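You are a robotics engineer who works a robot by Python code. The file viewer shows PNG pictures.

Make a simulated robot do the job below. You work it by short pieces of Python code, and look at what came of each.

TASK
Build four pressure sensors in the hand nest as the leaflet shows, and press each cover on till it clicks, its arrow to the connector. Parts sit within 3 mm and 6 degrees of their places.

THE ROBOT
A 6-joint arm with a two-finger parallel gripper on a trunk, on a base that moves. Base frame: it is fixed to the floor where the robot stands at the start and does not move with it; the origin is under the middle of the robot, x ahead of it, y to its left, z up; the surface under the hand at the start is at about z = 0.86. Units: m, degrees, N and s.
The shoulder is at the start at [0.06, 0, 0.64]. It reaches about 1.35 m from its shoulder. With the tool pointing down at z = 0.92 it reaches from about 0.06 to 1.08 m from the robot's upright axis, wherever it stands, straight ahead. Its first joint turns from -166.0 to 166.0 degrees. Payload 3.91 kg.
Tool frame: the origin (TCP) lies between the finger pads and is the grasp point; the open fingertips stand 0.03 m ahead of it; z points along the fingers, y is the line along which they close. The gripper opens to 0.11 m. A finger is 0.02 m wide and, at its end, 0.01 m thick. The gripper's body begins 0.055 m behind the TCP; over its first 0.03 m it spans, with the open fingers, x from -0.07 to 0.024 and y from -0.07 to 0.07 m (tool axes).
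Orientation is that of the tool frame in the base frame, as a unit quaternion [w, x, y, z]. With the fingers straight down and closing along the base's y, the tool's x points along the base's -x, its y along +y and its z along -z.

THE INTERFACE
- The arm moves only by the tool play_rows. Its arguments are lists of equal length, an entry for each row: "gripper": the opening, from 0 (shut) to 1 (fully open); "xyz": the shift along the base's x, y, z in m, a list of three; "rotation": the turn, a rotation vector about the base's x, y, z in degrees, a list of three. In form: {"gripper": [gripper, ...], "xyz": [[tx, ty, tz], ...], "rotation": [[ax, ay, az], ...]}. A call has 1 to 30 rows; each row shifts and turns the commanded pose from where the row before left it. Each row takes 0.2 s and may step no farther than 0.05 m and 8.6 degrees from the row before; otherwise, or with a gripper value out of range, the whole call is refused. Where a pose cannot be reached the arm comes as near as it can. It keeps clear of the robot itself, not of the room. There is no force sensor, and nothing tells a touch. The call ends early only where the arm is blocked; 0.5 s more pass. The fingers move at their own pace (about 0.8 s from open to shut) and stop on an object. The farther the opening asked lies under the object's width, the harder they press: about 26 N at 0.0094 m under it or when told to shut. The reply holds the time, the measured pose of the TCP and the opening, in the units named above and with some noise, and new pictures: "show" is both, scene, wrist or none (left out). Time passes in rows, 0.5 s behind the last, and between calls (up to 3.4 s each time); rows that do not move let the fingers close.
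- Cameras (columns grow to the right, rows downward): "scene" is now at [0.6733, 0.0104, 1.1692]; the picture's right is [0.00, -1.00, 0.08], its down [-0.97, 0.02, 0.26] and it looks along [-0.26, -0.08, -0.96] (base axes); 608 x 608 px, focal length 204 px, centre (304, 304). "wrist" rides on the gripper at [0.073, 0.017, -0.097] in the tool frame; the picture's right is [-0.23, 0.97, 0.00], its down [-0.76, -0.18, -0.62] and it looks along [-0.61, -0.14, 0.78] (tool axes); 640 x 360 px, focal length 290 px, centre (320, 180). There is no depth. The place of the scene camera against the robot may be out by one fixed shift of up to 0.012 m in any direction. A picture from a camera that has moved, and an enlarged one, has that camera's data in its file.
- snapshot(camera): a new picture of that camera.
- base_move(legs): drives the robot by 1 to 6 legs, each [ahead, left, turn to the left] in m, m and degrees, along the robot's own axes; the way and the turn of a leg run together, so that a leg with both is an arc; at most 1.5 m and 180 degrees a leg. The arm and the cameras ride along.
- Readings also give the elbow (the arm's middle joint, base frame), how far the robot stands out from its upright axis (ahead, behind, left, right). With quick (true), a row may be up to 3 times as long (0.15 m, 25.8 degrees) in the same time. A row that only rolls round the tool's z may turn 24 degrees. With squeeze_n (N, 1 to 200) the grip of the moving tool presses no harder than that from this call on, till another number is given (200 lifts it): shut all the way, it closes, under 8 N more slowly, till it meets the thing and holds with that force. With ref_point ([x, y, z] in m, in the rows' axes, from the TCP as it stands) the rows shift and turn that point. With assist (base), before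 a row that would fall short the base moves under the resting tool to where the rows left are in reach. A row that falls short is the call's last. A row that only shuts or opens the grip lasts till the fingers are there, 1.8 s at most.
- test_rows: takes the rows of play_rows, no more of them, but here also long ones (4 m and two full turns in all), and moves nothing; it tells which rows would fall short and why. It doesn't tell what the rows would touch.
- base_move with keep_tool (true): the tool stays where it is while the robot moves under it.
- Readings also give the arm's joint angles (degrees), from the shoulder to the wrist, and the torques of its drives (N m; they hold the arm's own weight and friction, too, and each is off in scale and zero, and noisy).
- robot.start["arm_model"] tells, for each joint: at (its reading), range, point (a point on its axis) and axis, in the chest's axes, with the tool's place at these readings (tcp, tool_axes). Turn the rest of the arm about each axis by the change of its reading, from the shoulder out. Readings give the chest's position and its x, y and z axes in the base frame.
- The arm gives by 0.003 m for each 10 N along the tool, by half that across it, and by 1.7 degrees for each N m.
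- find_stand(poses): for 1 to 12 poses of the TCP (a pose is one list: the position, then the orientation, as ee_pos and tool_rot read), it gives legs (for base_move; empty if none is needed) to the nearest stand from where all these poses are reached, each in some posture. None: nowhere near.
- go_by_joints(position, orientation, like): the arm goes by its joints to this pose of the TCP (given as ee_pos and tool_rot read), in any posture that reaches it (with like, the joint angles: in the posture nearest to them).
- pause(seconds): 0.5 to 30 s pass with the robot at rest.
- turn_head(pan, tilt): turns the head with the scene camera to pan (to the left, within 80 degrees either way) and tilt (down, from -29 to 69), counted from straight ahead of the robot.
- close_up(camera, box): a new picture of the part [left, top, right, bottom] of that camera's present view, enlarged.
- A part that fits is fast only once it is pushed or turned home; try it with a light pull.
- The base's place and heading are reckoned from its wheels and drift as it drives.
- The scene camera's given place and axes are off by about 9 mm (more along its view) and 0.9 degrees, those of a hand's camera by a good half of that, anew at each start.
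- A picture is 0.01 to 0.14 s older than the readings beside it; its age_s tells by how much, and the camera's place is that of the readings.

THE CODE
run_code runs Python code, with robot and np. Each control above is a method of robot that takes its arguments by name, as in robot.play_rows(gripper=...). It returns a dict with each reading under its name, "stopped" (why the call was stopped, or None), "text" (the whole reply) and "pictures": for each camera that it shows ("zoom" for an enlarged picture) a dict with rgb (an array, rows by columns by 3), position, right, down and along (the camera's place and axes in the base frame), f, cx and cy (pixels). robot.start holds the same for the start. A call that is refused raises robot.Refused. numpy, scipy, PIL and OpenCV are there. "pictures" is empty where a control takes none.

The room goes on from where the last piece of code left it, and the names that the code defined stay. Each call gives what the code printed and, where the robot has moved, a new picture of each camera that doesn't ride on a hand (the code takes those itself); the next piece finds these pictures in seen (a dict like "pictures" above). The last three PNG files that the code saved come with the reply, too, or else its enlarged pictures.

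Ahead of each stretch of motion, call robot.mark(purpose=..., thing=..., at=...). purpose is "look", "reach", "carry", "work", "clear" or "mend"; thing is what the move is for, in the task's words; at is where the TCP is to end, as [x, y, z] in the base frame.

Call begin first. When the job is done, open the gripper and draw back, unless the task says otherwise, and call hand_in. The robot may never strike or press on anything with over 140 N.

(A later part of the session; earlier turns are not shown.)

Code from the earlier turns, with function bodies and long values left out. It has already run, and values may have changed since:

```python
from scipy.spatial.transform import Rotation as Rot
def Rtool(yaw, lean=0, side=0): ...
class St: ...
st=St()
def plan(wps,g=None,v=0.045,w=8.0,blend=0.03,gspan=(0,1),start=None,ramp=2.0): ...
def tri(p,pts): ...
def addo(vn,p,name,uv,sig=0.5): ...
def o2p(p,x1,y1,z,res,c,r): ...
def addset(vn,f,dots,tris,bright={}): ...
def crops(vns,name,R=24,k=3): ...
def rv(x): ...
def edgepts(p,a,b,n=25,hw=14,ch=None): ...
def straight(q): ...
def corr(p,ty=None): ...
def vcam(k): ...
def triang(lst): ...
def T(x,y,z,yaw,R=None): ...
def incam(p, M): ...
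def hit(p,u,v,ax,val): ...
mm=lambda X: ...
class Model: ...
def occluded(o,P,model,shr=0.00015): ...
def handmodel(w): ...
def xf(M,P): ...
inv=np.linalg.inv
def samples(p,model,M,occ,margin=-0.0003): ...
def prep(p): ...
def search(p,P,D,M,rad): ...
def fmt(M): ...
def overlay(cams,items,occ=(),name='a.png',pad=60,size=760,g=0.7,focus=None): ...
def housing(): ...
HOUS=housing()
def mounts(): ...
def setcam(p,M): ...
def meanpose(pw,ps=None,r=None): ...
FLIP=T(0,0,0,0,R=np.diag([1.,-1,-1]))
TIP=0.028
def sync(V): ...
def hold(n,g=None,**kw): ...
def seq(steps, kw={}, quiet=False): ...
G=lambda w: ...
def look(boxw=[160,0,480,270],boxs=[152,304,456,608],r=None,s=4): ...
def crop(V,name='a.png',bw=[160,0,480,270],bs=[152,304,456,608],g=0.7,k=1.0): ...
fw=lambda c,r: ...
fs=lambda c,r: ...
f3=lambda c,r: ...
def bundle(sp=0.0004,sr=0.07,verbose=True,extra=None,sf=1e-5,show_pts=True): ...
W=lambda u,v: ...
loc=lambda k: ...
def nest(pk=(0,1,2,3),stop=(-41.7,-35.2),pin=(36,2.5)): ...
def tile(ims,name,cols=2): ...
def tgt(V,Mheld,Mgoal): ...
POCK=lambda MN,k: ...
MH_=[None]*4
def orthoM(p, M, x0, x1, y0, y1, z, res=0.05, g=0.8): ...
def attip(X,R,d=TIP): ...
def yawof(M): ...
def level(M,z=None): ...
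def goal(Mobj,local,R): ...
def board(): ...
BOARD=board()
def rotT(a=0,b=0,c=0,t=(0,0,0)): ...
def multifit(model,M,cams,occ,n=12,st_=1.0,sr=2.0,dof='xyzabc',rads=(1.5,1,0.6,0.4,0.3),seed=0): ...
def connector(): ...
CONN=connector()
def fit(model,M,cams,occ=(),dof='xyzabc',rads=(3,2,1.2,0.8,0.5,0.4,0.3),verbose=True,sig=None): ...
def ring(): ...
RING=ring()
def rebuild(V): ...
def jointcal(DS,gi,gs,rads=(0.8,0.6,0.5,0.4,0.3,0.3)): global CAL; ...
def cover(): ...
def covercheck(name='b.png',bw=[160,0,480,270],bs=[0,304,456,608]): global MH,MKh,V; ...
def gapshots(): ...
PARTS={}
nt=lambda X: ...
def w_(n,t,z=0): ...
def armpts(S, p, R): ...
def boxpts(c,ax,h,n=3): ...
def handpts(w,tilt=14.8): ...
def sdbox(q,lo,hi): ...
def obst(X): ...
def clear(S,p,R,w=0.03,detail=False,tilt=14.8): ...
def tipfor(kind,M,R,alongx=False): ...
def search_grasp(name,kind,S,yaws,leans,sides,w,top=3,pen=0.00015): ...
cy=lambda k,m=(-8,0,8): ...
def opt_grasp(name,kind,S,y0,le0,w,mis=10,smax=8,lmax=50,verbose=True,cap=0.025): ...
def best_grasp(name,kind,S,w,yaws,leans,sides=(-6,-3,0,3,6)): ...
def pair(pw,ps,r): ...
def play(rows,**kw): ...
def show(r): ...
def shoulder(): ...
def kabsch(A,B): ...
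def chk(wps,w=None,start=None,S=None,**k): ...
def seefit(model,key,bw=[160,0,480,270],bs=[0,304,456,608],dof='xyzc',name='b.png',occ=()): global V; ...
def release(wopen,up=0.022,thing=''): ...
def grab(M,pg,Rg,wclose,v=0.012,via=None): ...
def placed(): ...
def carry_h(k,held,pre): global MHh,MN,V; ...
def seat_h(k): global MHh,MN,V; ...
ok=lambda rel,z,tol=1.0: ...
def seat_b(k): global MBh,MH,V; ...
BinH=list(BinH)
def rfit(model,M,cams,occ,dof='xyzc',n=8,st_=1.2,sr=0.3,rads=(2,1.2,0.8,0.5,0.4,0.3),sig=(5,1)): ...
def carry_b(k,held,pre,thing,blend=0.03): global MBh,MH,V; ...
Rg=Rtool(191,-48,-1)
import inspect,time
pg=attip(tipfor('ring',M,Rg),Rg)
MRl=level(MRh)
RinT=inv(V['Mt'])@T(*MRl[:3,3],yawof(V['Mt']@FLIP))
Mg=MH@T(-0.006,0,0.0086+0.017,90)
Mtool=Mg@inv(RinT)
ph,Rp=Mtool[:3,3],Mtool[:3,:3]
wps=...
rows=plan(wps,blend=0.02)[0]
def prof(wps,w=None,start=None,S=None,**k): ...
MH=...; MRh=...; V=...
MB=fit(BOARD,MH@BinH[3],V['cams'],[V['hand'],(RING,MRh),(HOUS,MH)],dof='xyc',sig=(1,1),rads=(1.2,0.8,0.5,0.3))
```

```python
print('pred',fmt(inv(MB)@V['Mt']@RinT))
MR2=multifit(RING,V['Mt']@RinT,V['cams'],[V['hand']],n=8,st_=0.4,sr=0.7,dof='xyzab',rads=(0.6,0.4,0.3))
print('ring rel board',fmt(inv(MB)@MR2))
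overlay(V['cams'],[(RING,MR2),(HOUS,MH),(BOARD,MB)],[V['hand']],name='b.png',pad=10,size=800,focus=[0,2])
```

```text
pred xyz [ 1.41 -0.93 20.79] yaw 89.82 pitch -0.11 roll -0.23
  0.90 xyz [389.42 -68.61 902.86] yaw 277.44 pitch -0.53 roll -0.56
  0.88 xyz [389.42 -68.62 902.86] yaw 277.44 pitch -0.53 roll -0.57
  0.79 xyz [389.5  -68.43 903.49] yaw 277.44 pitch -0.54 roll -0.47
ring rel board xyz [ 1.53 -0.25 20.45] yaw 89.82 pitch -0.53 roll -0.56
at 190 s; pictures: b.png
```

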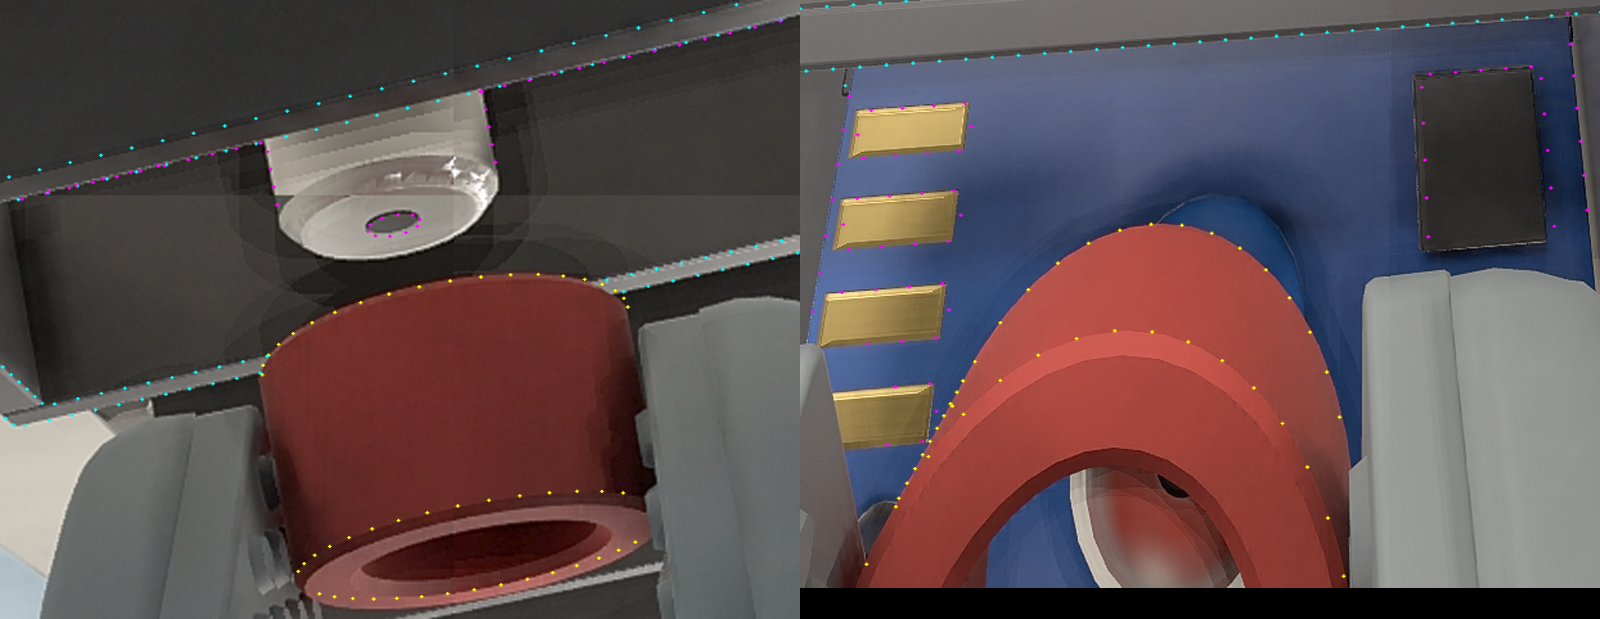

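```python
MRh=MB@T(0.0014,-0.0006,0.0207,89.82); RinT=inv(V['Mt'])@MRh
Mg=MB@T(0,0,0.0016,89.82); pt,Rt_=tgt(V,MRh,Mg)
def fingerpts(p,R,w,Mref):
    out=[]
    for sy in(1,-1):
        for sx in(1,-1):
            a=xf(inv(Mref),p+R@np.array([sx*0.010,sy*w/2,TIP])); b=xf(inv(Mref),p+R@np.array([sx*0.010,sy*w/2,TIP-0.03])); k=(0.021-a[2])/(b[2]-a[2]); out.append((mm(a),mm(a+(b-a)*k)))
    return out
for o in fingerpts(pt,Rt_,0.02,MH): print(o)
sync(V)
robot.mark(purpose='carry',thing='seal ring',at=pt.tolist())
seq([('go',[(pt+[0,0,0.0142],Rt_)],dict(v=0.008,ramp=1)),('grip',None,1),('go',[(pt+[0,0,-0.0005],Rt_)],dict(v=0.005,ramp=1))])
V=look([160,0,480,270],[0,304,456,608])
MH=fit(HOUS,MH,V['cams'],[V['hand'],(RING,V['Mt']@RinT),(BOARD,MB)],dof='xyzc',sig=(1,0.3),rads=(1.5,0.8,0.5,0.3))
MRh=fit(RING,V['Mt']@RinT,V['cams'],[V['hand'],(HOUS,MH)],dof='xyzab',sig=(0.7,1),rads=(0.8,0.5,0.3))
print('rel',fmt(inv(MH)@MRh))
overlay(V['cams'],[(RING,MRh),(HOUS,MH),(BOARD,MH@BinH[3])],[V['hand']],name='b.png',pad=60,size=800)
```

```text
(array([ 4.  ,  2.43, 10.32]), array([ 3.6 , 14.23, 21.  ]))
(array([  3.86, -11.  ,  25.15]), array([  4.02, -15.58,  21.  ]))
(array([-15.99,   2.15,   9.89]), array([-16.41,  14.43,  21.  ]))
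(array([-16.13, -11.27,  24.71]), array([-15.99, -15.38,  21.  ]))
7 rows
t 192.2 pos [ 0.3937 -0.0844  0.9119] cmd [ 0.3938 -0.0842  0.9112] w 0.0192 stop None
 rot err [-0.08 -0.13 -0.08] q [-70.2, 6.5, 0.0, 106.5, 45.2, 31.1, -60.1] tq [0.11, -32.13, -0.01, -20.53, 0.33, -0.63, -0.06] out [0.35, 0.305, 0.795, 0.305]
tool xyz [393.93 -84.14 911.18] yaw 277.25 pitch 47.85 roll -1.84 w 0.0192
fit xyz [384.32 -69.38 874.93] yaw 187.72 pitch 0.00 roll 0.00 n [207, 174] of 455 inl 344 rms 0.09
fit xyz [391.06 -68.79 883.81] yaw 277.49 pitch -0.61 roll -0.21 n [27, 40] of 67 inl 66 rms 0.05
rel xyz [-6.77  0.32  8.88] yaw 89.77 pitch -0.61 roll -0.21
at 192 s; pictures: scene, b.png
```

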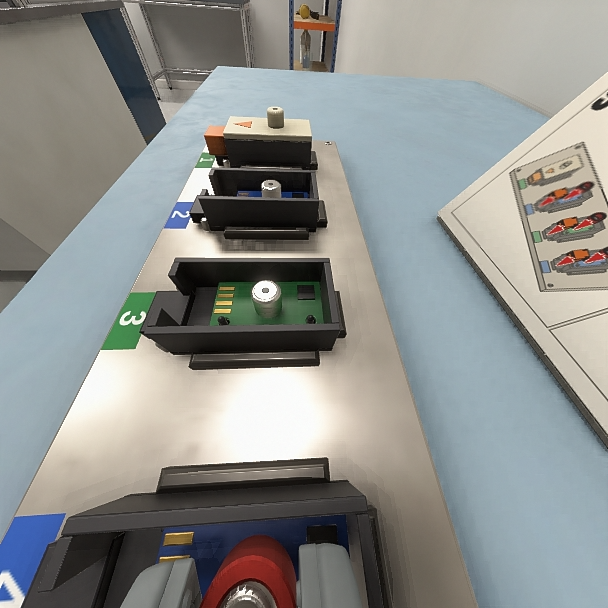

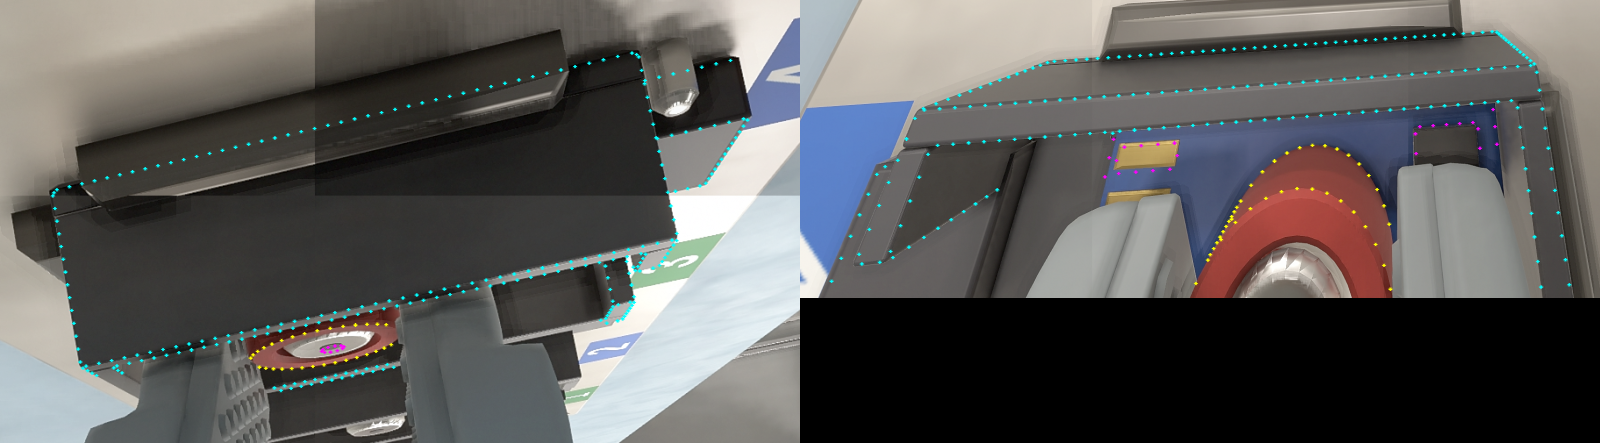

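```python
MH_[3]=MH
S=shoulder(); print(fmt(PARTS['C4']),nt(PARTS['C4'][:3,3]),fmt(PARTS['C3']),nt(PARTS['C3'][:3,3]))
for yw in (281,284,287,290,293):
    o=search_grasp('C4','conn',S,[yw],range(-50,-14,3),range(-3,13,2),0.032,top=2,pen=0.00005)
```

```text
xyz [ 809.15 -158.9   860.7 ] yaw 202.94 pitch 0.00 roll 0.00 [ 0.781  -0.2645  0.8607] xyz [802.33 -52.74 860.7 ] yaw 282.95 pitch 0.00 roll 0.00 [ 0.7883 -0.1584  0.8607]
C4 yaw 281 (rel 78) lean -26 side 5 (0.0177, {'board': (0.0246, 'fore'), 'rib': (0.0231, 'body'), 'wall': (0.0177, 'body'), 'table': (0.0193, 'finger'), 'foot': (0.0195, 'finger')}, array([ 22.,  60., -67.]), np.float64(0.937))
C4 yaw 281 (rel 78) lean -26 side 7 (0.0181, {'board': (0.0218, 'fore'), 'rib': (0.0224, 'body'), 'wall': (0.0203, 'body'), 'table': (0.0181, 'finger'), 'foot': (0.0183, 'finger')}, array([ 22.,  58., -68.]), np.float64(0.931))
C4 yaw 284 (rel 81) lean -26 side 7 (0.0176, {'board': (0.025, 'fore'), 'rib': (0.0257, 'finger'), 'wall': (0.0176, 'body'), 'table': (0.0181, 'finger'), 'foot': (0.019, 'finger')}, array([ 23.,  59., -71.]), np.float64(0.934))
C4 yaw 284 (rel 81) lean -29 side 7 (0.017, {'board': (0.0349, 'fore'), 'rib': (0.026, 'finger'), 'wall': (0.017, 'body'), 'table': (0.0174, 'finger'), 'foot': (0.0186, 'finger')}, array([ 26.,  58., -74.]), np.float64(0.928))
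C4 yaw 287 (rel 84) lean -23 side 7 (0.0159, {'board': (0.018, 'fore'), 'rib': (0.0254, 'body'), 'wall': (0.0159, 'body'), 'table': (0.0187, 'finger'), 'foot': (0.0201, 'finger')}, array([ 20.,  62., -72.]), np.float64(0.944))
C4 yaw 287 (rel 84) lean -26 side 9 (0.0168, {'board': (0.026, 'fore'), 'rib': (0.0217, 'head'), 'wall': (0.0177, 'body'), 'table': (0.0168, 'finger'), 'foot': (0.0186, 'finger')}, array([ 23.,  58., -75.]), np.float64(0.932))
C4 yaw 290 (rel 87) lean -23 side 9 (0.0164, {'board': (0.0187, 'fore'), 'rib': (0.0211, 'head'), 'wall': (0.0164, 'body'), 'table': (0.0174, 'finger'), 'foot': (0.0198, 'finger')}, array([ 20.,  61., -76.]), np.float64(0.94))
C4 yaw 290 (rel 87) lean -26 side 9 (0.0153, {'board': (0.0289, 'fore'), 'rib': (0.0209, 'head'), 'wall': (0.0153, 'body'), 'table': (0.0168, 'finger'), 'foot': (0.0196, 'finger')}, array([ 24.,  60., -78.]), np.float64(0.935))
C4 yaw 293 (rel 90) lean -23 side 9 (0.0143, {'board': (0.0216, 'fore'), 'rib': (0.0193, 'head'), 'wall': (0.0143, 'body'), 'table': (0.0174, 'finger'), 'foot': (0.0209, 'finger')}, array([ 21.,  62., -79.]), np.float64(0.944))
C4 yaw 293 (rel 90) lean -20 side 7 (0.0128, {'board': (0.0132, 'fore'), 'rib': (0.0232, 'head'), 'wall': (0.0128, 'body'), 'table': (0.0192, 'finger'), 'foot': (0.0222, 'finger')}, array([ 18.,  65., -76.]), np.float64(0.955))
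at 192 s; pictures: none, as the robot has not moved
```

```python
M=PARTS['C4']
for yw in (285,288,291):
    for sd in (3,5,7):
        for le in (-22,-25,-28):
            R=Rtool(yw,le,sd); p=attip(tipfor('conn',M,R,True),R); c=clear(S,p,R,0.032,True)
            rel=inv(M)[:3,:3]@R[:,1]
            print(yw,sd,le,{k:(round(v[0]*1e3),v[1]) for k,v in c[1].items()},'mis yaw %.1f tilt %.1f'%(np.degrees(np.arctan(rel[1]/rel[0])),np.degrees(np.arcsin(rel[2]))))
```

```text
285 3 -22 {'board': (18, 'fore'), 'rib': (24, 'body'), 'wall': (12, 'body'), 'table': (21, 'tip'), 'foot': (22, 'finger')} mis yaw -7.9 tilt -3.0
285 3 -25 {'board': (28, 'fore'), 'rib': (27, 'body'), 'wall': (12, 'body'), 'table': (21, 'finger'), 'foot': (22, 'finger')} mis yaw -7.9 tilt -3.0
285 3 -28 {'board': (38, 'fore'), 'rib': (28, 'finger'), 'wall': (11, 'body'), 'table': (20, 'finger'), 'foot': (21, 'finger')} mis yaw -7.9 tilt -3.0
285 5 -22 {'board': (16, 'fore'), 'rib': (22, 'body'), 'wall': (15, 'body'), 'table': (20, 'finger'), 'foot': (21, 'finger')} mis yaw -7.9 tilt -5.0
285 5 -25 {'board': (25, 'fore'), 'rib': (26, 'body'), 'wall': (14, 'body'), 'table': (20, 'finger'), 'foot': (21, 'finger')} mis yaw -7.9 tilt -5.0
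285 5 -28 {'board': (35, 'fore'), 'rib': (27, 'finger'), 'wall': (14, 'body'), 'table': (19, 'finger'), 'foot': (20, 'finger')} mis yaw -7.9 tilt -5.0
285 7 -22 {'board': (13, 'fore'), 'rib': (22, 'body'), 'wall': (18, 'body'), 'table': (19, 'finger'), 'foot': (20, 'finger')} mis yaw -7.9 tilt -7.0
285 7 -25 {'board': (23, 'fore'), 'rib': (26, 'body'), 'wall': (17, 'body'), 'table': (18, 'finger'), 'foot': (19, 'finger')} mis yaw -7.9 tilt -7.0
285 7 -28 {'board': (33, 'fore'), 'rib': (26, 'finger'), 'wall': (16, 'body'), 'table': (18, 'finger'), 'foot': (19, 'finger')} mis yaw -7.9 tilt -7.0
288 3 -22 {'board': (21, 'fore'), 'rib': (27, 'body'), 'wall': (9, 'body'), 'table': (21, 'tip'), 'foot': (23, 'finger')} mis yaw -4.9 tilt -3.0
288 3 -25 {'board': (30, 'fore'), 'rib': (28, 'finger'), 'wall': (8, 'body'), 'table': (21, 'finger'), 'foot': (23, 'finger')} mis yaw -4.9 tilt -3.0
288 3 -28 {'board': (40, 'fore'), 'rib': (29, 'finger'), 'wall': (7, 'body'), 'table': (20, 'finger'), 'foot': (22, 'finger')} mis yaw -4.9 tilt -3.0
288 5 -22 {'board': (18, 'fore'), 'rib': (26, 'body'), 'wall': (13, 'body'), 'table': (20, 'finger'), 'foot': (22, 'finger')} mis yaw -4.9 tilt -5.0
288 5 -25 {'board': (28, 'fore'), 'rib': (27, 'finger'), 'wall': (12, 'body'), 'table': (20, 'finger'), 'foot': (21, 'finger')} mis yaw -4.9 tilt -5.0
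288 5 -28 {'board': (38, 'fore'), 'rib': (28, 'finger'), 'wall': (11, 'body'), 'table': (19, 'finger'), 'foot': (21, 'finger')} mis yaw -4.9 tilt -5.0
288 7 -22 {'board': (16, 'fore'), 'rib': (25, 'head'), 'wall': (16, 'body'), 'table': (19, 'finger'), 'foot': (20, 'finger')} mis yaw -4.9 tilt -7.0
288 7 -25 {'board': (26, 'fore'), 'rib': (25, 'head'), 'wall': (15, 'body'), 'table': (18, 'finger'), 'foot': (20, 'finger')} mis yaw -4.9 tilt -7.0
288 7 -28 {'board': (36, 'fore'), 'rib': (26, 'head'), 'wall': (14, 'body'), 'table': (18, 'finger'), 'foot': (20, 'finger')} mis yaw -4.9 tilt -7.0
291 3 -22 {'board': (23, 'fore'), 'rib': (28, 'finger'), 'wall': (7, 'body'), 'table': (21, 'tip'), 'foot': (24, 'finger')} mis yaw -1.9 tilt -3.0
291 3 -25 {'board': (32, 'fore'), 'rib': (29, 'finger'), 'wall': (5, 'body'), 'table': (21, 'finger'), 'foot': (24, 'finger')} mis yaw -1.9 tilt -3.0
291 3 -28 {'board': (42, 'fore'), 'rib': (30, 'finger'), 'wall': (4, 'body'), 'table': (20, 'finger'), 'foot': (23, 'finger')} mis yaw -1.9 tilt -3.0
291 5 -22 {'board': (20, 'fore'), 'rib': (27, 'head'), 'wall': (10, 'body'), 'table': (20, 'finger'), 'foot': (23, 'finger')} mis yaw -1.9 tilt -5.0
291 5 -25 {'board': (30, 'fore'), 'rib': (27, 'head'), 'wall': (9, 'body'), 'table': (20, 'finger'), 'foot': (22, 'finger')} mis yaw -1.9 tilt -5.0
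291 5 -28 {'board': (40, 'fore'), 'rib': (28, 'head'), 'wall': (8, 'body'), 'table': (19, 'finger'), 'foot': (22, 'finger')} mis yaw -1.9 tilt -5.0
291 7 -22 {'board': (18, 'fore'), 'rib': (24, 'head'), 'wall': (13, 'body'), 'table': (19, 'finger'), 'foot': (21, 'finger')} mis yaw -1.9 tilt -7.0
291 7 -25 {'board': (29, 'fore'), 'rib': (25, 'head'), 'wall': (12, 'body'), 'table': (18, 'finger'), 'foot': (21, 'finger')} mis yaw -1.9 tilt -7.0
291 7 -28 {'board': (38, 'fore'), 'rib': (25, 'head'), 'wall': (11, 'body'), 'table': (18, 'finger'), 'foot': (21, 'finger')} mis yaw -1.9 tilt -7.0
at 192 s; pictures: none, as the robot has not moved
```

```python
Rg=Rtool(287,-26,5); M=PARTS['C4']; pg=attip(tipfor('conn',M,Rg,True),Rg); ph=pg-Rg[:,2]*0.024
print(pg,nt(pg),nt(ph),nt(st.p))
sync(V)
p1=st.p+[0,0,0.024]
wps=[(p1,st.R),(st.p+[0.02,-0.06,0.055],Rtool(277.6,-45,0)),(w_(0.56,-0.43,0.975),Rtool(280,-40,2)),(w_(0.73,-0.47,0.96),Rtool(282,-35,5)),(w_(0.765,-0.36,0.935),Rtool(285,-30,5)),(ph,Rg)]
prof(wps,w=0.034,blend=0.03,ramp=3)
```

```text
[ 0.80401938 -0.17291725  0.89271696] [ 0.7741 -0.2777  0.8927] [ 0.774  -0.2884  0.9142] [ 0.3792 -0.1356  0.9112]
0 [ 0.394 -0.084  0.911] {'board': (107, 'body'), 'rib': (136, 'body'), 'wall': (407, 'body'), 'table': (38, 'finger'), 'foot': (110, 'body')} [ 46.  31. -60.]
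1 [ 0.394 -0.085  0.918] {'board': (110, 'body'), 'rib': (139, 'body'), 'wall': (407, 'body'), 'table': (44, 'finger'), 'foot': (114, 'body')} [ 45.  32. -59.]
2 [ 0.396 -0.091  0.935] {'board': (118, 'body'), 'rib': (143, 'body'), 'wall': (406, 'body'), 'table': (62, 'finger'), 'foot': (121, 'finger')} [ 42.  33. -57.]
3 [ 0.406 -0.119  0.953] {'board': (125, 'tip'), 'rib': (138, 'body'), 'wall': (402, 'body'), 'table': (80, 'finger'), 'foot': (128, 'finger')} [ 39.  36. -55.]
4 [ 0.424 -0.154  0.966] {'board': (121, 'tip'), 'rib': (128, 'body'), 'wall': (389, 'body'), 'table': (93, 'finger'), 'foot': (128, 'finger')} [ 37.  39. -55.]
5 [ 0.454 -0.187  0.968] {'board': (102, 'tip'), 'rib': (110, 'finger'), 'wall': (363, 'body'), 'table': (95, 'finger'), 'foot': (114, 'finger')} [ 38.  42. -59.]
6 [ 0.485 -0.219  0.969] {'board': (82, 'tip'), 'rib': (85, 'tip'), 'wall': (337, 'body'), 'table': (96, 'finger'), 'foot': (103, 'finger')} [ 39.  45. -63.]
7 [ 0.516 -0.251  0.971] {'board': (62, 'tip'), 'rib': (71, 'tip'), 'wall': (310, 'body'), 'table': (98, 'finger'), 'foot': (97, 'finger')} [ 40.  48. -67.]
8 [ 0.546 -0.283  0.972] {'board': (43, 'tip'), 'rib': (72, 'tip'), 'wall': (284, 'body'), 'table': (99, 'finger'), 'foot': (96, 'finger')} [ 40.  51. -71.]
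9 [ 0.577 -0.315  0.973] {'board': (30, 'tip'), 'rib': (89, 'head'), 'wall': (258, 'body'), 'table': (100, 'finger'), 'foot': (104, 'tip')} [ 40.  54. -74.]
10 [ 0.608 -0.345  0.974] {'board': (42, 'tip'), 'rib': (103, 'head'), 'wall': (231, 'body'), 'table': (101, 'finger'), 'foot': (118, 'tip')} [ 40.  58. -78.]
11 [ 0.649 -0.356  0.972] {'board': (28, 'head'), 'rib': (109, 'head'), 'wall': (192, 'body'), 'table': (98, 'finger'), 'foot': (128, 'tip')} [ 39.  60. -81.]
12 [ 0.693 -0.36   0.968] {'board': (37, 'head'), 'rib': (119, 'head'), 'wall': (149, 'body'), 'table': (94, 'finger'), 'foot': (132, 'tip')} [ 38.  61. -83.]
13 [ 0.737 -0.365  0.964] {'board': (48, 'head'), 'rib': (130, 'head'), 'wall': (106, 'body'), 'table': (90, 'finger'), 'foot': (138, 'tip')} [ 37.  63. -84.]
14 [ 0.778 -0.365  0.96 ] {'board': (66, 'head'), 'rib': (137, 'head'), 'wall': (66, 'body'), 'table': (85, 'finger'), 'foot': (142, 'tip')} [ 36.  64. -86.]
15 [ 0.793 -0.331  0.952] {'board': (51, 'head'), 'rib': (106, 'head'), 'wall': (46, 'body'), 'table': (77, 'finger'), 'foot': (114, 'tip')} [ 33.  64. -84.]
16 [ 0.8   -0.289  0.942] {'board': (25, 'head'), 'rib': (65, 'head'), 'wall': (33, 'body'), 'table': (68, 'finger'), 'foot': (83, 'tip')} [ 31.  63. -81.]
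17 [ 0.805 -0.246  0.932] {'board': (38, 'head'), 'rib': (30, 'head'), 'wall': (21, 'body'), 'table': (58, 'finger'), 'foot': (57, 'tip')} [ 28.  64. -78.]
18 [ 0.806 -0.211  0.922] {'board': (48, 'head'), 'rib': (25, 'head'), 'wall': (16, 'body'), 'table': (49, 'finger'), 'foot': (45, 'finger')} [ 26.  64. -76.]
19 [ 0.805 -0.191  0.916] {'board': (39, 'fore'), 'rib': (28, 'head'), 'wall': (14, 'body'), 'table': (43, 'finger'), 'foot': (40, 'finger')} [ 24.  64. -74.]
20 [ 0.805 -0.184  0.914] {'board': (34, 'fore'), 'rib': (31, 'head'), 'wall': (13, 'body'), 'table': (41, 'finger'), 'foot': (39, 'finger')} [ 24.  65. -74.]
at 192 s; pictures: none, as the robot has not moved
```

```python
sync(V)
release(0.024,0.020,'seal ring')
V=look([160,0,480,270],[0,304,456,608])
MH=fit(HOUS,MH,V['cams'],[V['hand'],(RING,MRh),(BOARD,MB)],dof='xyzc',sig=(1,0.3),rads=(1.5,0.8,0.5,0.3))
MR=fit(RING,MH@T(-0.006,0.0005,0.0086,0),V['cams'],[V['hand'],(HOUS,MH)],dof='xyz',sig=(1,1),rads=(1,0.5,0.3))
rel=inv(MH)@MR; print('rel',fmt(rel))
overlay(V['cams'],[(RING,MR),(HOUS,MH),(BOARD,MH@BinH[3])],[V['hand']],name='a.png',pad=60,size=800)
if abs(rel[2,3]-0.0086)<0.001:
    wps=[(st.p+[0.015,-0.05,0.035],Rtool(277.6,-45,0)),(w_(0.55,-0.445,0.975),Rtool(280,-40,2)),(w_(0.73,-0.48,0.96),Rtool(282,-35,5)),(w_(0.765,-0.36,0.935),Rtool(285,-30,5)),(ph,Rg)]
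    if chk(wps,w=0.034,blend=0.03,ramp=3)>0.011:
        robot.mark(purpose='reach',thing='connector',at=pg.tolist())
        seq([('go',wps,dict(blend=0.03,ramp=3,g=G(0.036),gspan=(0.2,0.6)))])
        M=seefit(CONN,'C4')
```

```text
tool xyz [394.57 -83.65 930.74] yaw 277.12 pitch 47.81 roll -2.00 w 0.0239
fit xyz [384.69 -69.15 874.53] yaw 187.93 pitch 0.00 roll 0.00 n [315, 206] of 565 inl 479 rms 0.08
fit xyz [391.34 -68.39 883.37] yaw 187.93 pitch 0.00 roll 0.00 n [39, 64] of 113 inl 97 rms 0.07
rel xyz [-6.69  0.17  8.84] yaw 0.00 pitch 0.00 roll 0.00
 path 20 rows; worst at 20.0 (0.0126, {'board': (0.0335, 'fore'), 'rib': (0.0309, 'head'), 'wall': (0.0126, 'body'), 'table': (0.0407, 'finger'), 'foot': (0.0386, 'finger')}, array([ 24.,  65., -74.]), np.float64(0.949))
20 rows
t 198.1 pos [ 0.8049 -0.1845  0.915 ] cmd [ 0.8053 -0.1835  0.9142] w 0.0355 stop None
 rot err [ 0.17 -0.11  0.2 ] q [-42.4, 23.6, 0.0, 77.7, 23.9, 64.3, -73.9] tq [0.08, -49.94, -0.32, -21.52, 0.49, -0.19, -0.04] out [0.745, 0.305, 0.733, 0.305]
tool xyz [ 804.91 -184.07  914.17] yaw 289.65 pitch 26.10 roll 5.62 w 0.0355
fit xyz [ 810.28 -156.79  860.14] yaw 202.77 pitch 0.00 roll 0.00 n [230, 182] of 418 inl 327 rms 0.08
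moved [ 1.14  2.11 -0.56]
at 198 s; pictures: scene, a.png, b.png
```

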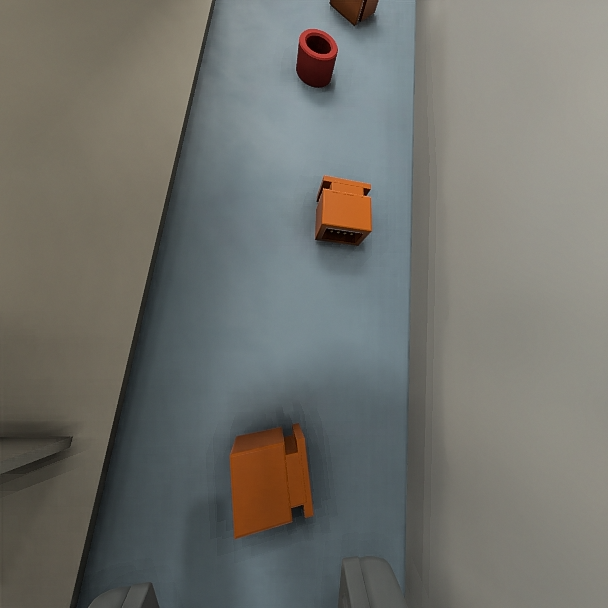

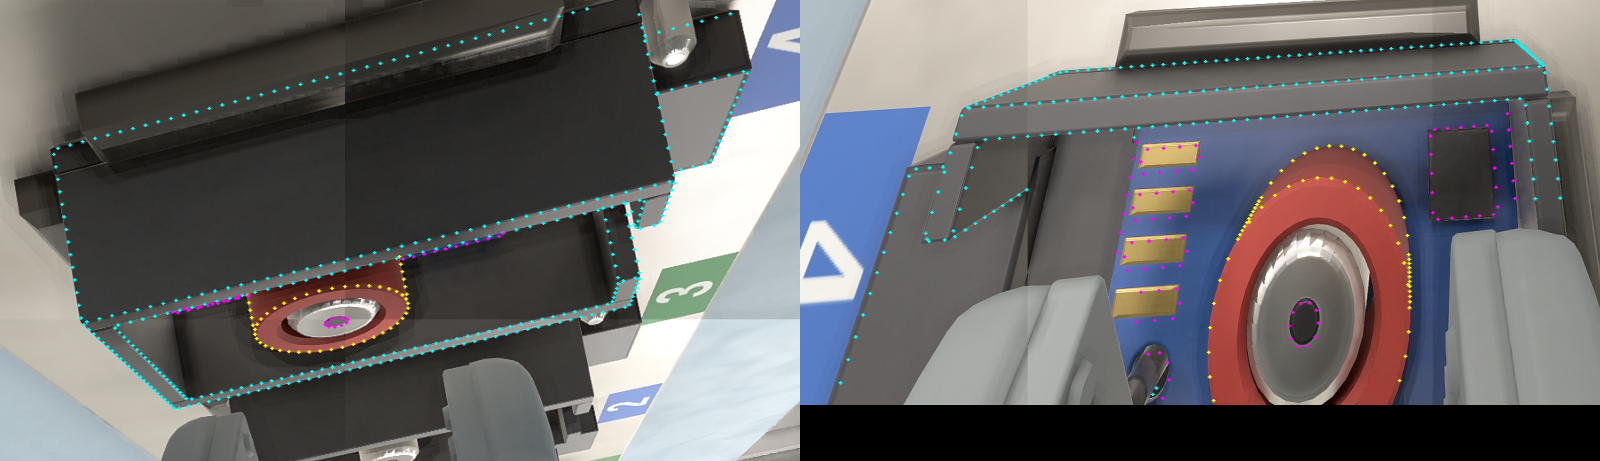

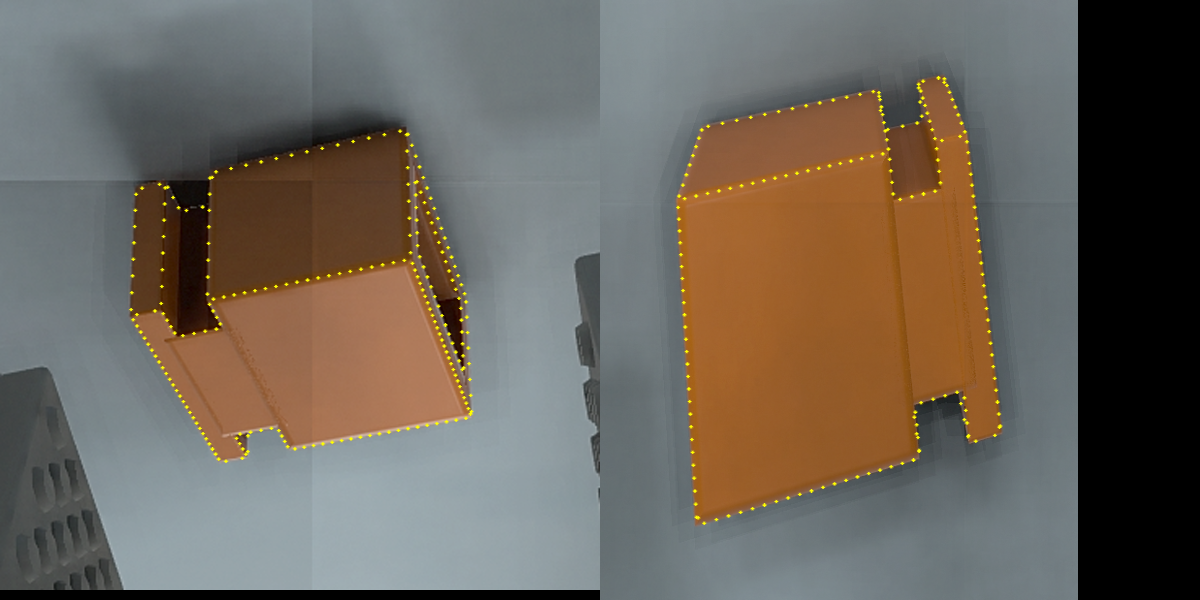

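```python
V2=look([160,0,480,270],[228,0,456,304])
print('C3 before',fmt(PARTS['C3']))
dz=PARTS['C4'][2,3]
M3=PARTS['C3'].copy(); M3[2,3]=dz; M3=fit(CONN,M3,V2['cams'][1:],[],dof='xyc',sig=(5,3)); print(nt(M3[:3,3]))
overlay(V2['cams'][1:],[(CONN,M3)],[],name='a.png',pad=60,size=500)
M=PARTS['C4']; pg=goal(M,(6.8,-2.5,8.5),Rg); print(pg,clear(shoulder(),pg,Rg,0.036,True))
for o in fingerpts(pg,Rg,0.036,M): print(o[0])
robot.mark(purpose='reach',thing='connector',at=pg.tolist())
held=grab(M,pg,Rg,0.012,via=[])
V=look([160,0,480,270],[0,304,456,608])
MCh=multifit(CONN,M,V['cams'],[V['hand']],n=10,st_=0.8,sr=2.5)
print('in hand',fmt(inv(V['Mt']@FLIP)@MCh))
overlay(V['cams'],[(CONN,MCh)],[V['hand']],name='b.png',pad=100,size=700)
```

```text
tool xyz [ 804.91 -184.07  914.17] yaw 289.65 pitch 26.10 roll 5.62 w 0.0355
C3 before xyz [802.33 -52.74 860.7 ] yaw 282.95 pitch 0.00 roll 0.00
fit xyz [803.47 -50.75 860.14] yaw 282.37 pitch 0.00 roll 0.00 n [226] of 232 inl 209 rms 0.07
[ 0.7897 -0.1566  0.8601]
[ 0.80453658 -0.16949568  0.8937123 ] (0.0115, {'board': (0.0282, 'fore'), 'rib': (0.0257, 'finger'), 'wall': (0.0115, 'body'), 'table': (0.0202, 'finger'), 'foot': (0.0211, 'finger')}, array([ 24.,  63., -74.]), np.float64(0.946))
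[25.16  4.68  2.56]
[ 24.12 -13.28  11.3 ]
[-10.52   8.28   5.7 ]
[-11.56  -9.68  14.44]
6 rows
t 199.8 pos [ 0.8044 -0.1686  0.8928] cmd [ 0.8045 -0.1695  0.8937] w 0.0217 stop None
 rot err [ 0.07  0.09 -0.34] q [-43.2, 24.8, 0.0, 78.0, 23.9, 62.5, -73.2] tq [-0.04, -50.82, 0.62, -21.99, 0.46, -0.23, -0.02] out [0.744, 0.305, 0.747, 0.305]
tool xyz [ 804.41 -169.01  893.18] yaw 289.02 pitch 26.06 roll 5.41 w 0.0217
  0.94 xyz [ 810.72 -157.05  861.28] yaw 196.31 pitch 4.49 roll -1.48
  0.94 xyz [ 810.71 -157.03  861.27] yaw 196.31 pitch 4.45 roll -1.53
  0.94 xyz [ 810.71 -157.04  861.27] yaw 196.30 pitch 4.45 roll -1.52
in hand xyz [  5.7    6.74 -33.5 ] yaw 269.54 pitch -0.18 roll 24.71
at 200 s; pictures: scene, a.png, b.png
```

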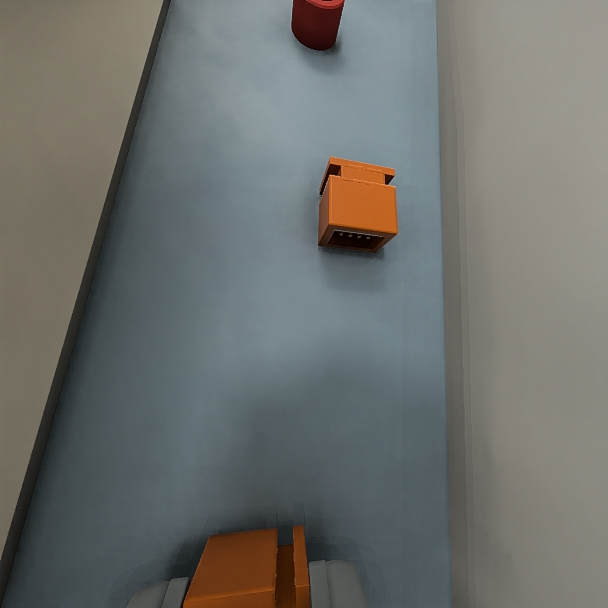

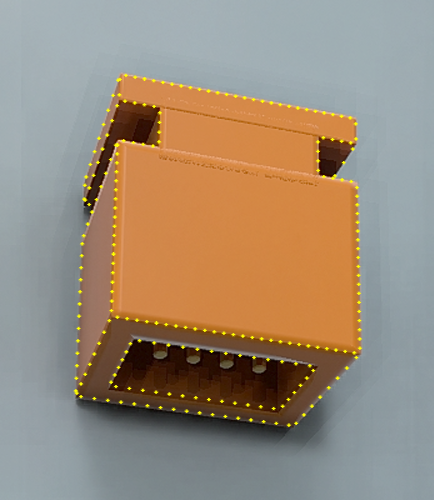

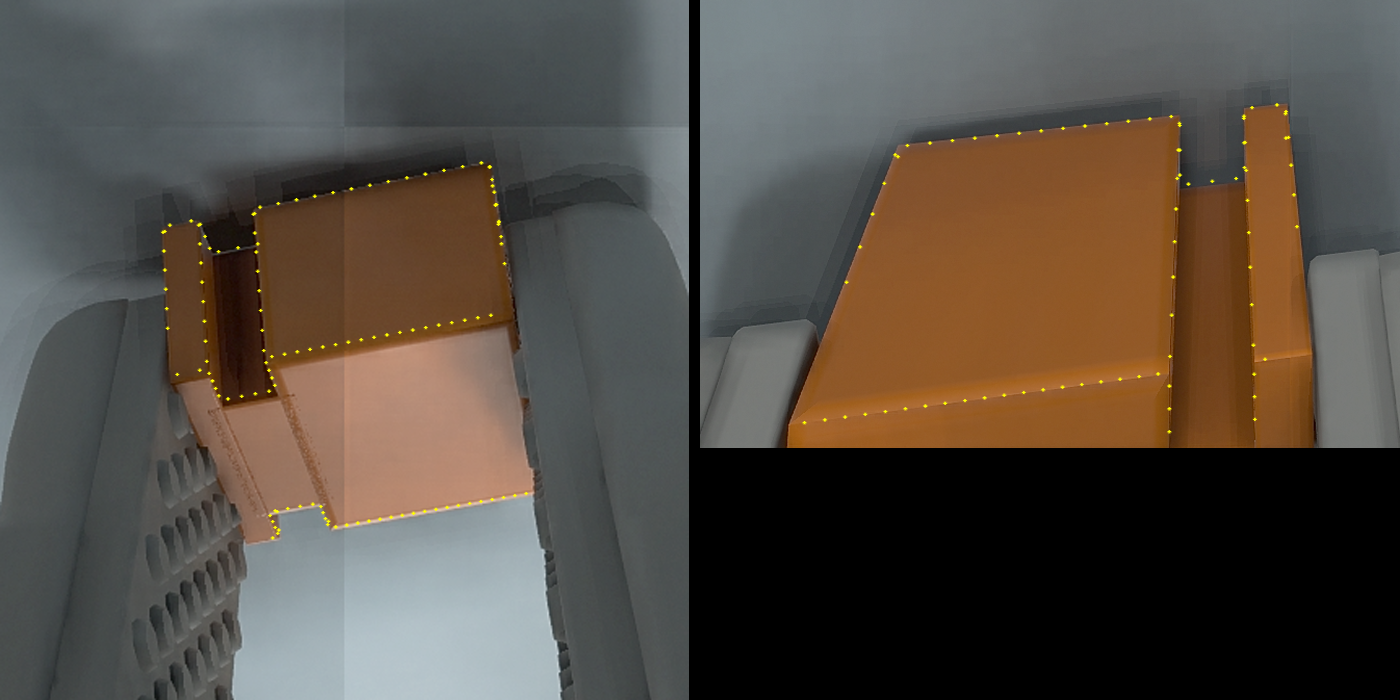

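```python
PARTS['C3']=M3
sync(V); CinT=inv(V['Mt'])@MCh
MH=MH_[3]=level(MH,0.8752); Mg=MH@T(0.032,0,0.007,0); pt,Rp=tgt(V,MCh,Mg); ph=pt+[0,0,0.019]
print(pt,fmt(T(*pt,0,R=Rp)@FLIP))
for o in fingerpts(pt,Rp,0.022,MH): print(o)
wps=[(st.p-st.R[:,2]*0.024,Rg),(w_(0.765,-0.36,0.935),Rtool(285,-30,5)),(w_(0.73,-0.48,0.96),Rtool(282,-35,5)),(w_(0.55,-0.46,0.975),Rtool(280,-32,2)),(ph+[0.01,-0.05,0.04],Rp),(ph,Rp)]
prof(wps,w=0.022,blend=0.03,ramp=3)
```

```text
[ 0.34739809 -0.08329502  0.91497336] xyz [347.4  -83.3  914.97] yaw 278.44 pitch 24.71 roll 0.39
(array([49.72,  6.31, 10.09]), array([49.76, 11.33, 21.  ]))
(array([ 49.88, -11.86,  18.45]), array([ 49.89, -10.68,  21.  ]))
(array([27.72,  6.18, 10.23]), array([27.76, 11.14, 21.  ]))
(array([ 27.88, -11.99,  18.59]), array([ 27.89, -10.88,  21.  ]))
0 [ 0.804 -0.169  0.893] {'board': (28, 'fore'), 'rib': (27, 'body'), 'wall': (12, 'body'), 'table': (20, 'finger'), 'foot': (26, 'finger')} [ 24.  63. -73.]
1 [ 0.805 -0.173  0.899] {'board': (30, 'fore'), 'rib': (30, 'head'), 'wall': (12, 'body'), 'table': (26, 'finger'), 'foot': (30, 'finger')} [ 24.  63. -73.]
2 [ 0.806 -0.186  0.913] {'board': (37, 'fore'), 'rib': (30, 'head'), 'wall': (13, 'body'), 'table': (40, 'finger'), 'foot': (40, 'finger')} [ 24.  64. -74.]
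3 [ 0.806 -0.219  0.925] {'board': (46, 'head'), 'rib': (23, 'head'), 'wall': (17, 'body'), 'table': (52, 'finger'), 'foot': (49, 'finger')} [ 26.  64. -76.]
4 [ 0.804 -0.261  0.936] {'board': (32, 'head'), 'rib': (42, 'head'), 'wall': (24, 'body'), 'table': (62, 'finger'), 'foot': (66, 'tip')} [ 29.  64. -79.]
5 [ 0.799 -0.304  0.945] {'board': (33, 'head'), 'rib': (80, 'head'), 'wall': (36, 'body'), 'table': (71, 'finger'), 'foot': (92, 'tip')} [ 32.  63. -82.]
6 [ 0.792 -0.346  0.953] {'board': (61, 'head'), 'rib': (121, 'head'), 'wall': (49, 'body'), 'table': (79, 'finger'), 'foot': (126, 'tip')} [ 34.  64. -85.]
7 [ 0.776 -0.377  0.96 ] {'board': (74, 'head'), 'rib': (148, 'head'), 'wall': (70, 'body'), 'table': (86, 'finger'), 'foot': (152, 'tip')} [ 35.  64. -86.]
8 [ 0.734 -0.38   0.964] {'board': (60, 'head'), 'rib': (142, 'head'), 'wall': (111, 'body'), 'table': (91, 'finger'), 'foot': (150, 'tip')} [ 34.  63. -84.]
9 [ 0.691 -0.381  0.968] {'board': (52, 'head'), 'rib': (134, 'head'), 'wall': (154, 'body'), 'table': (95, 'finger'), 'foot': (146, 'tip')} [ 33.  63. -80.]
10 [ 0.647 -0.382  0.972] {'board': (46, 'head'), 'rib': (127, 'head'), 'wall': (197, 'body'), 'table': (99, 'finger'), 'foot': (143, 'tip')} [ 32.  62. -77.]
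11 [ 0.606 -0.378  0.975] {'board': (57, 'head'), 'rib': (124, 'head'), 'wall': (238, 'body'), 'table': (102, 'finger'), 'foot': (137, 'tip')} [ 31.  61. -72.]
12 [ 0.574 -0.351  0.975] {'board': (59, 'tip'), 'rib': (107, 'head'), 'wall': (266, 'body'), 'table': (103, 'finger'), 'foot': (121, 'tip')} [ 28.  60. -67.]
13 [ 0.543 -0.32   0.975] {'board': (62, 'tip'), 'rib': (101, 'head'), 'wall': (293, 'body'), 'table': (103, 'finger'), 'foot': (107, 'tip')} [ 26.  58. -61.]
14 [ 0.512 -0.289  0.975] {'board': (78, 'tip'), 'rib': (100, 'tip'), 'wall': (319, 'body'), 'table': (103, 'finger'), 'foot': (107, 'finger')} [ 24.  57. -55.]
15 [ 0.481 -0.258  0.974] {'board': (99, 'tip'), 'rib': (107, 'tip'), 'wall': (346, 'body'), 'table': (103, 'finger'), 'foot': (118, 'finger')} [ 21.  56. -50.]
16 [ 0.45  -0.227  0.974] {'board': (120, 'tip'), 'rib': (123, 'tip'), 'wall': (372, 'body'), 'table': (103, 'finger'), 'foot': (132, 'finger')} [ 18.  55. -44.]
17 [ 0.419 -0.196  0.974] {'board': (141, 'tip'), 'rib': (148, 'tip'), 'wall': (399, 'body'), 'table': (103, 'finger'), 'foot': (149, 'finger')} [ 16.  55. -38.]
18 [ 0.389 -0.165  0.974] {'board': (162, 'tip'), 'rib': (172, 'body'), 'wall': (425, 'body'), 'table': (103, 'finger'), 'foot': (168, 'finger')} [ 13.  55. -33.]
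19 [ 0.361 -0.133  0.97 ] {'board': (178, 'tip'), 'rib': (196, 'body'), 'wall': (449, 'body'), 'table': (100, 'finger'), 'foot': (183, 'finger')} [ 12.  55. -29.]
20 [ 0.352 -0.106  0.952] {'board': (174, 'tip'), 'rib': (201, 'body'), 'wall': (454, 'body'), 'table': (81, 'tip'), 'foot': (177, 'finger')} [ 11.  54. -27.]
21 [ 0.349 -0.089  0.938] {'board': (170, 'finger'), 'rib': (188, 'tip'), 'wall': (455, 'body'), 'table': (68, 'tip'), 'foot': (172, 'finger')} [ 11.  53. -27.]
22 [ 0.347 -0.083  0.934] {'board': (168, 'finger'), 'rib': (183, 'tip'), 'wall': (456, 'body'), 'table': (64, 'tip'), 'foot': (170, 'finger')} [ 11.  52. -27.]
at 200 s; pictures: none, as the robot has not moved
```

```python
robot.mark(purpose='carry',thing='connector',at=pt.tolist())
seq([('go',wps,dict(blend=0.03,ramp=3))])
def conncheck(k,name='b.png',extra=()):
    global V,MCh,MH
    V=look([160,0,480,270],[0,304,456,608])
    MCh=fit(CONN,V['Mt']@CinT,V['cams'],[V['hand']],sig=(1,1),rads=(0.8,0.5,0.3))
    MH=rfit(HOUS,MH_[k],V['cams'],[V['hand'],(CONN,MCh),(BOARD,MH_[k]@BinH[k])]+list(extra),dof='xyzc')
    print('in hand',fmt(inv(V['Mt']@FLIP)@MCh)); print('rel',fmt(inv(MH)@MCh))
    overlay(V['cams'],[(CONN,MCh),(HOUS,MH)],[V['hand']]+list(extra),name=name,pad=40,size=800)
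conncheck(3,extra=[(RING,MH@T(-0.0065,0,0.0086,0))])
```

```text
22 rows
t 204.8 pos [ 0.3478 -0.084   0.9345] cmd [ 0.3474 -0.0833  0.934 ] w 0.0217 stop None
 rot err [-0.37 -0.55  0.49] q [-77.0, 9.0, 0.0, 95.6, 10.2, 52.5, -26.6] tq [-0.71, -35.26, 0.78, -21.67, 0.17, -0.5, -0.07] out [0.305, 0.305, 0.833, 0.305]
tool xyz [347.63 -83.22 933.92] yaw 279.10 pitch 24.37 roll 0.83 w 0.0217
fit xyz [353.36 -73.5  901.4 ] yaw 188.47 pitch 0.52 roll 0.77 n [116, 77] of 193 inl 177 rms 0.08
rfit xyz [384.73 -69.08 875.56] yaw 187.92 pitch 0.00 roll 0.00 [0.8, 0.8, 0.8, 0.79, 0.79, 0.57, 0.45, 0.43]
in hand xyz [  5.5    6.72 -33.31] yaw 269.64 pitch -0.09 roll 25.15
rel xyz [31.67  0.05 25.84] yaw 0.54 pitch 0.52 roll 0.77
at 205 s; pictures: scene, b.png
```

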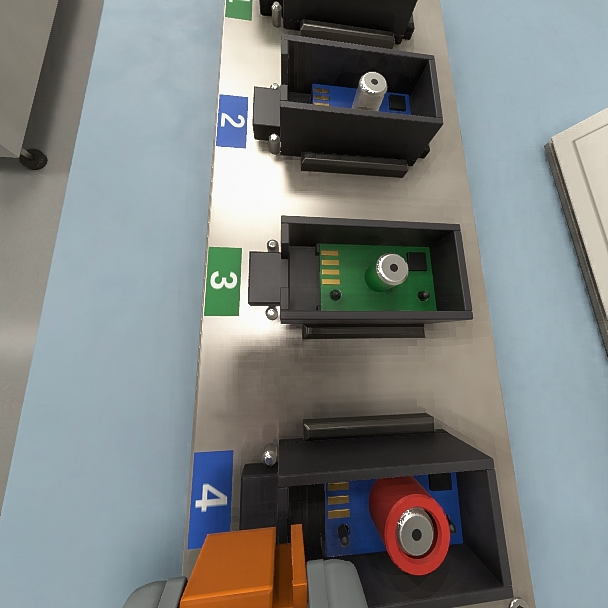

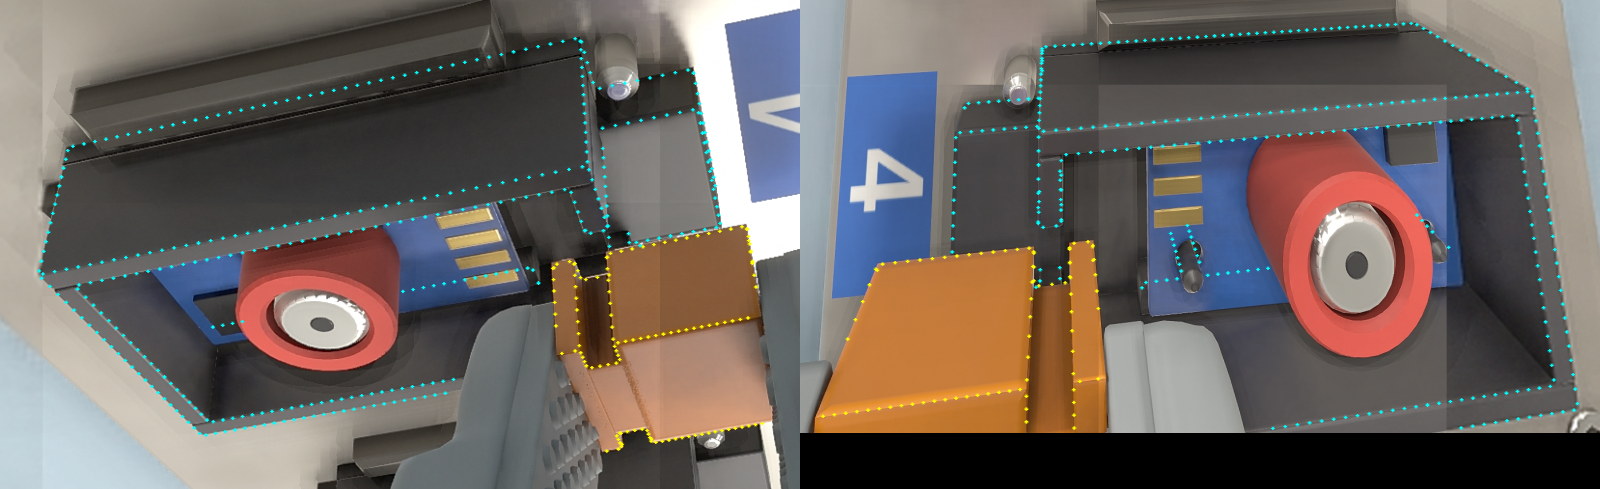

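```python
MH_[3]=MH; CinT=inv(V['Mt'])@MCh
Mg=MH@T(0.032,0,0.007,0); pt,Rp=tgt(V,MCh,Mg); sync(V)
robot.mark(purpose='carry',thing='connector',at=pt.tolist())
seq([('go',[(pt+[0,0,0.0152],Rp)],dict(v=0.006,ramp=1,w=3)),('grip',None,1),('go',[(pt+[0,0,-0.0008],Rp)],dict(v=0.004,ramp=1))])
conncheck(3,extra=[(RING,MH@T(-0.0065,0,0.0086,0))])
```

```text
9 rows
t 206.9 pos [ 0.3484 -0.0839  0.9145] cmd [ 0.3476 -0.0835  0.9142] w 0.0217 stop None
 rot err [-0.11  0.06 -0.2 ] q [-76.8, 9.3, 0.0, 97.5, 11.3, 50.1, -27.0] tq [-0.33, -36.01, 0.42, -20.33, 0.14, -0.42, -0.07] out [0.305, 0.305, 0.831, 0.305]
tool xyz [347.78 -83.77 914.57] yaw 278.10 pitch 25.07 roll 0.07 w 0.0217
fit xyz [353.17 -73.84 882.01] yaw 187.87 pitch -0.00 roll 0.03 n [95, 53] of 194 inl 129 rms 0.10
rfit xyz [384.56 -69.58 875.23] yaw 188.30 pitch 0.00 roll 0.00 [0.81, 0.81, 0.8, 0.8, 0.6, 0.6, 0.48, 0.42]
in hand xyz [  5.57   6.7  -33.35] yaw 269.79 pitch 0.02 roll 25.10
rel xyz [31.67 -0.32  6.79] yaw 359.57 pitch -0.00 roll 0.03
at 207 s; pictures: scene, b.png
```

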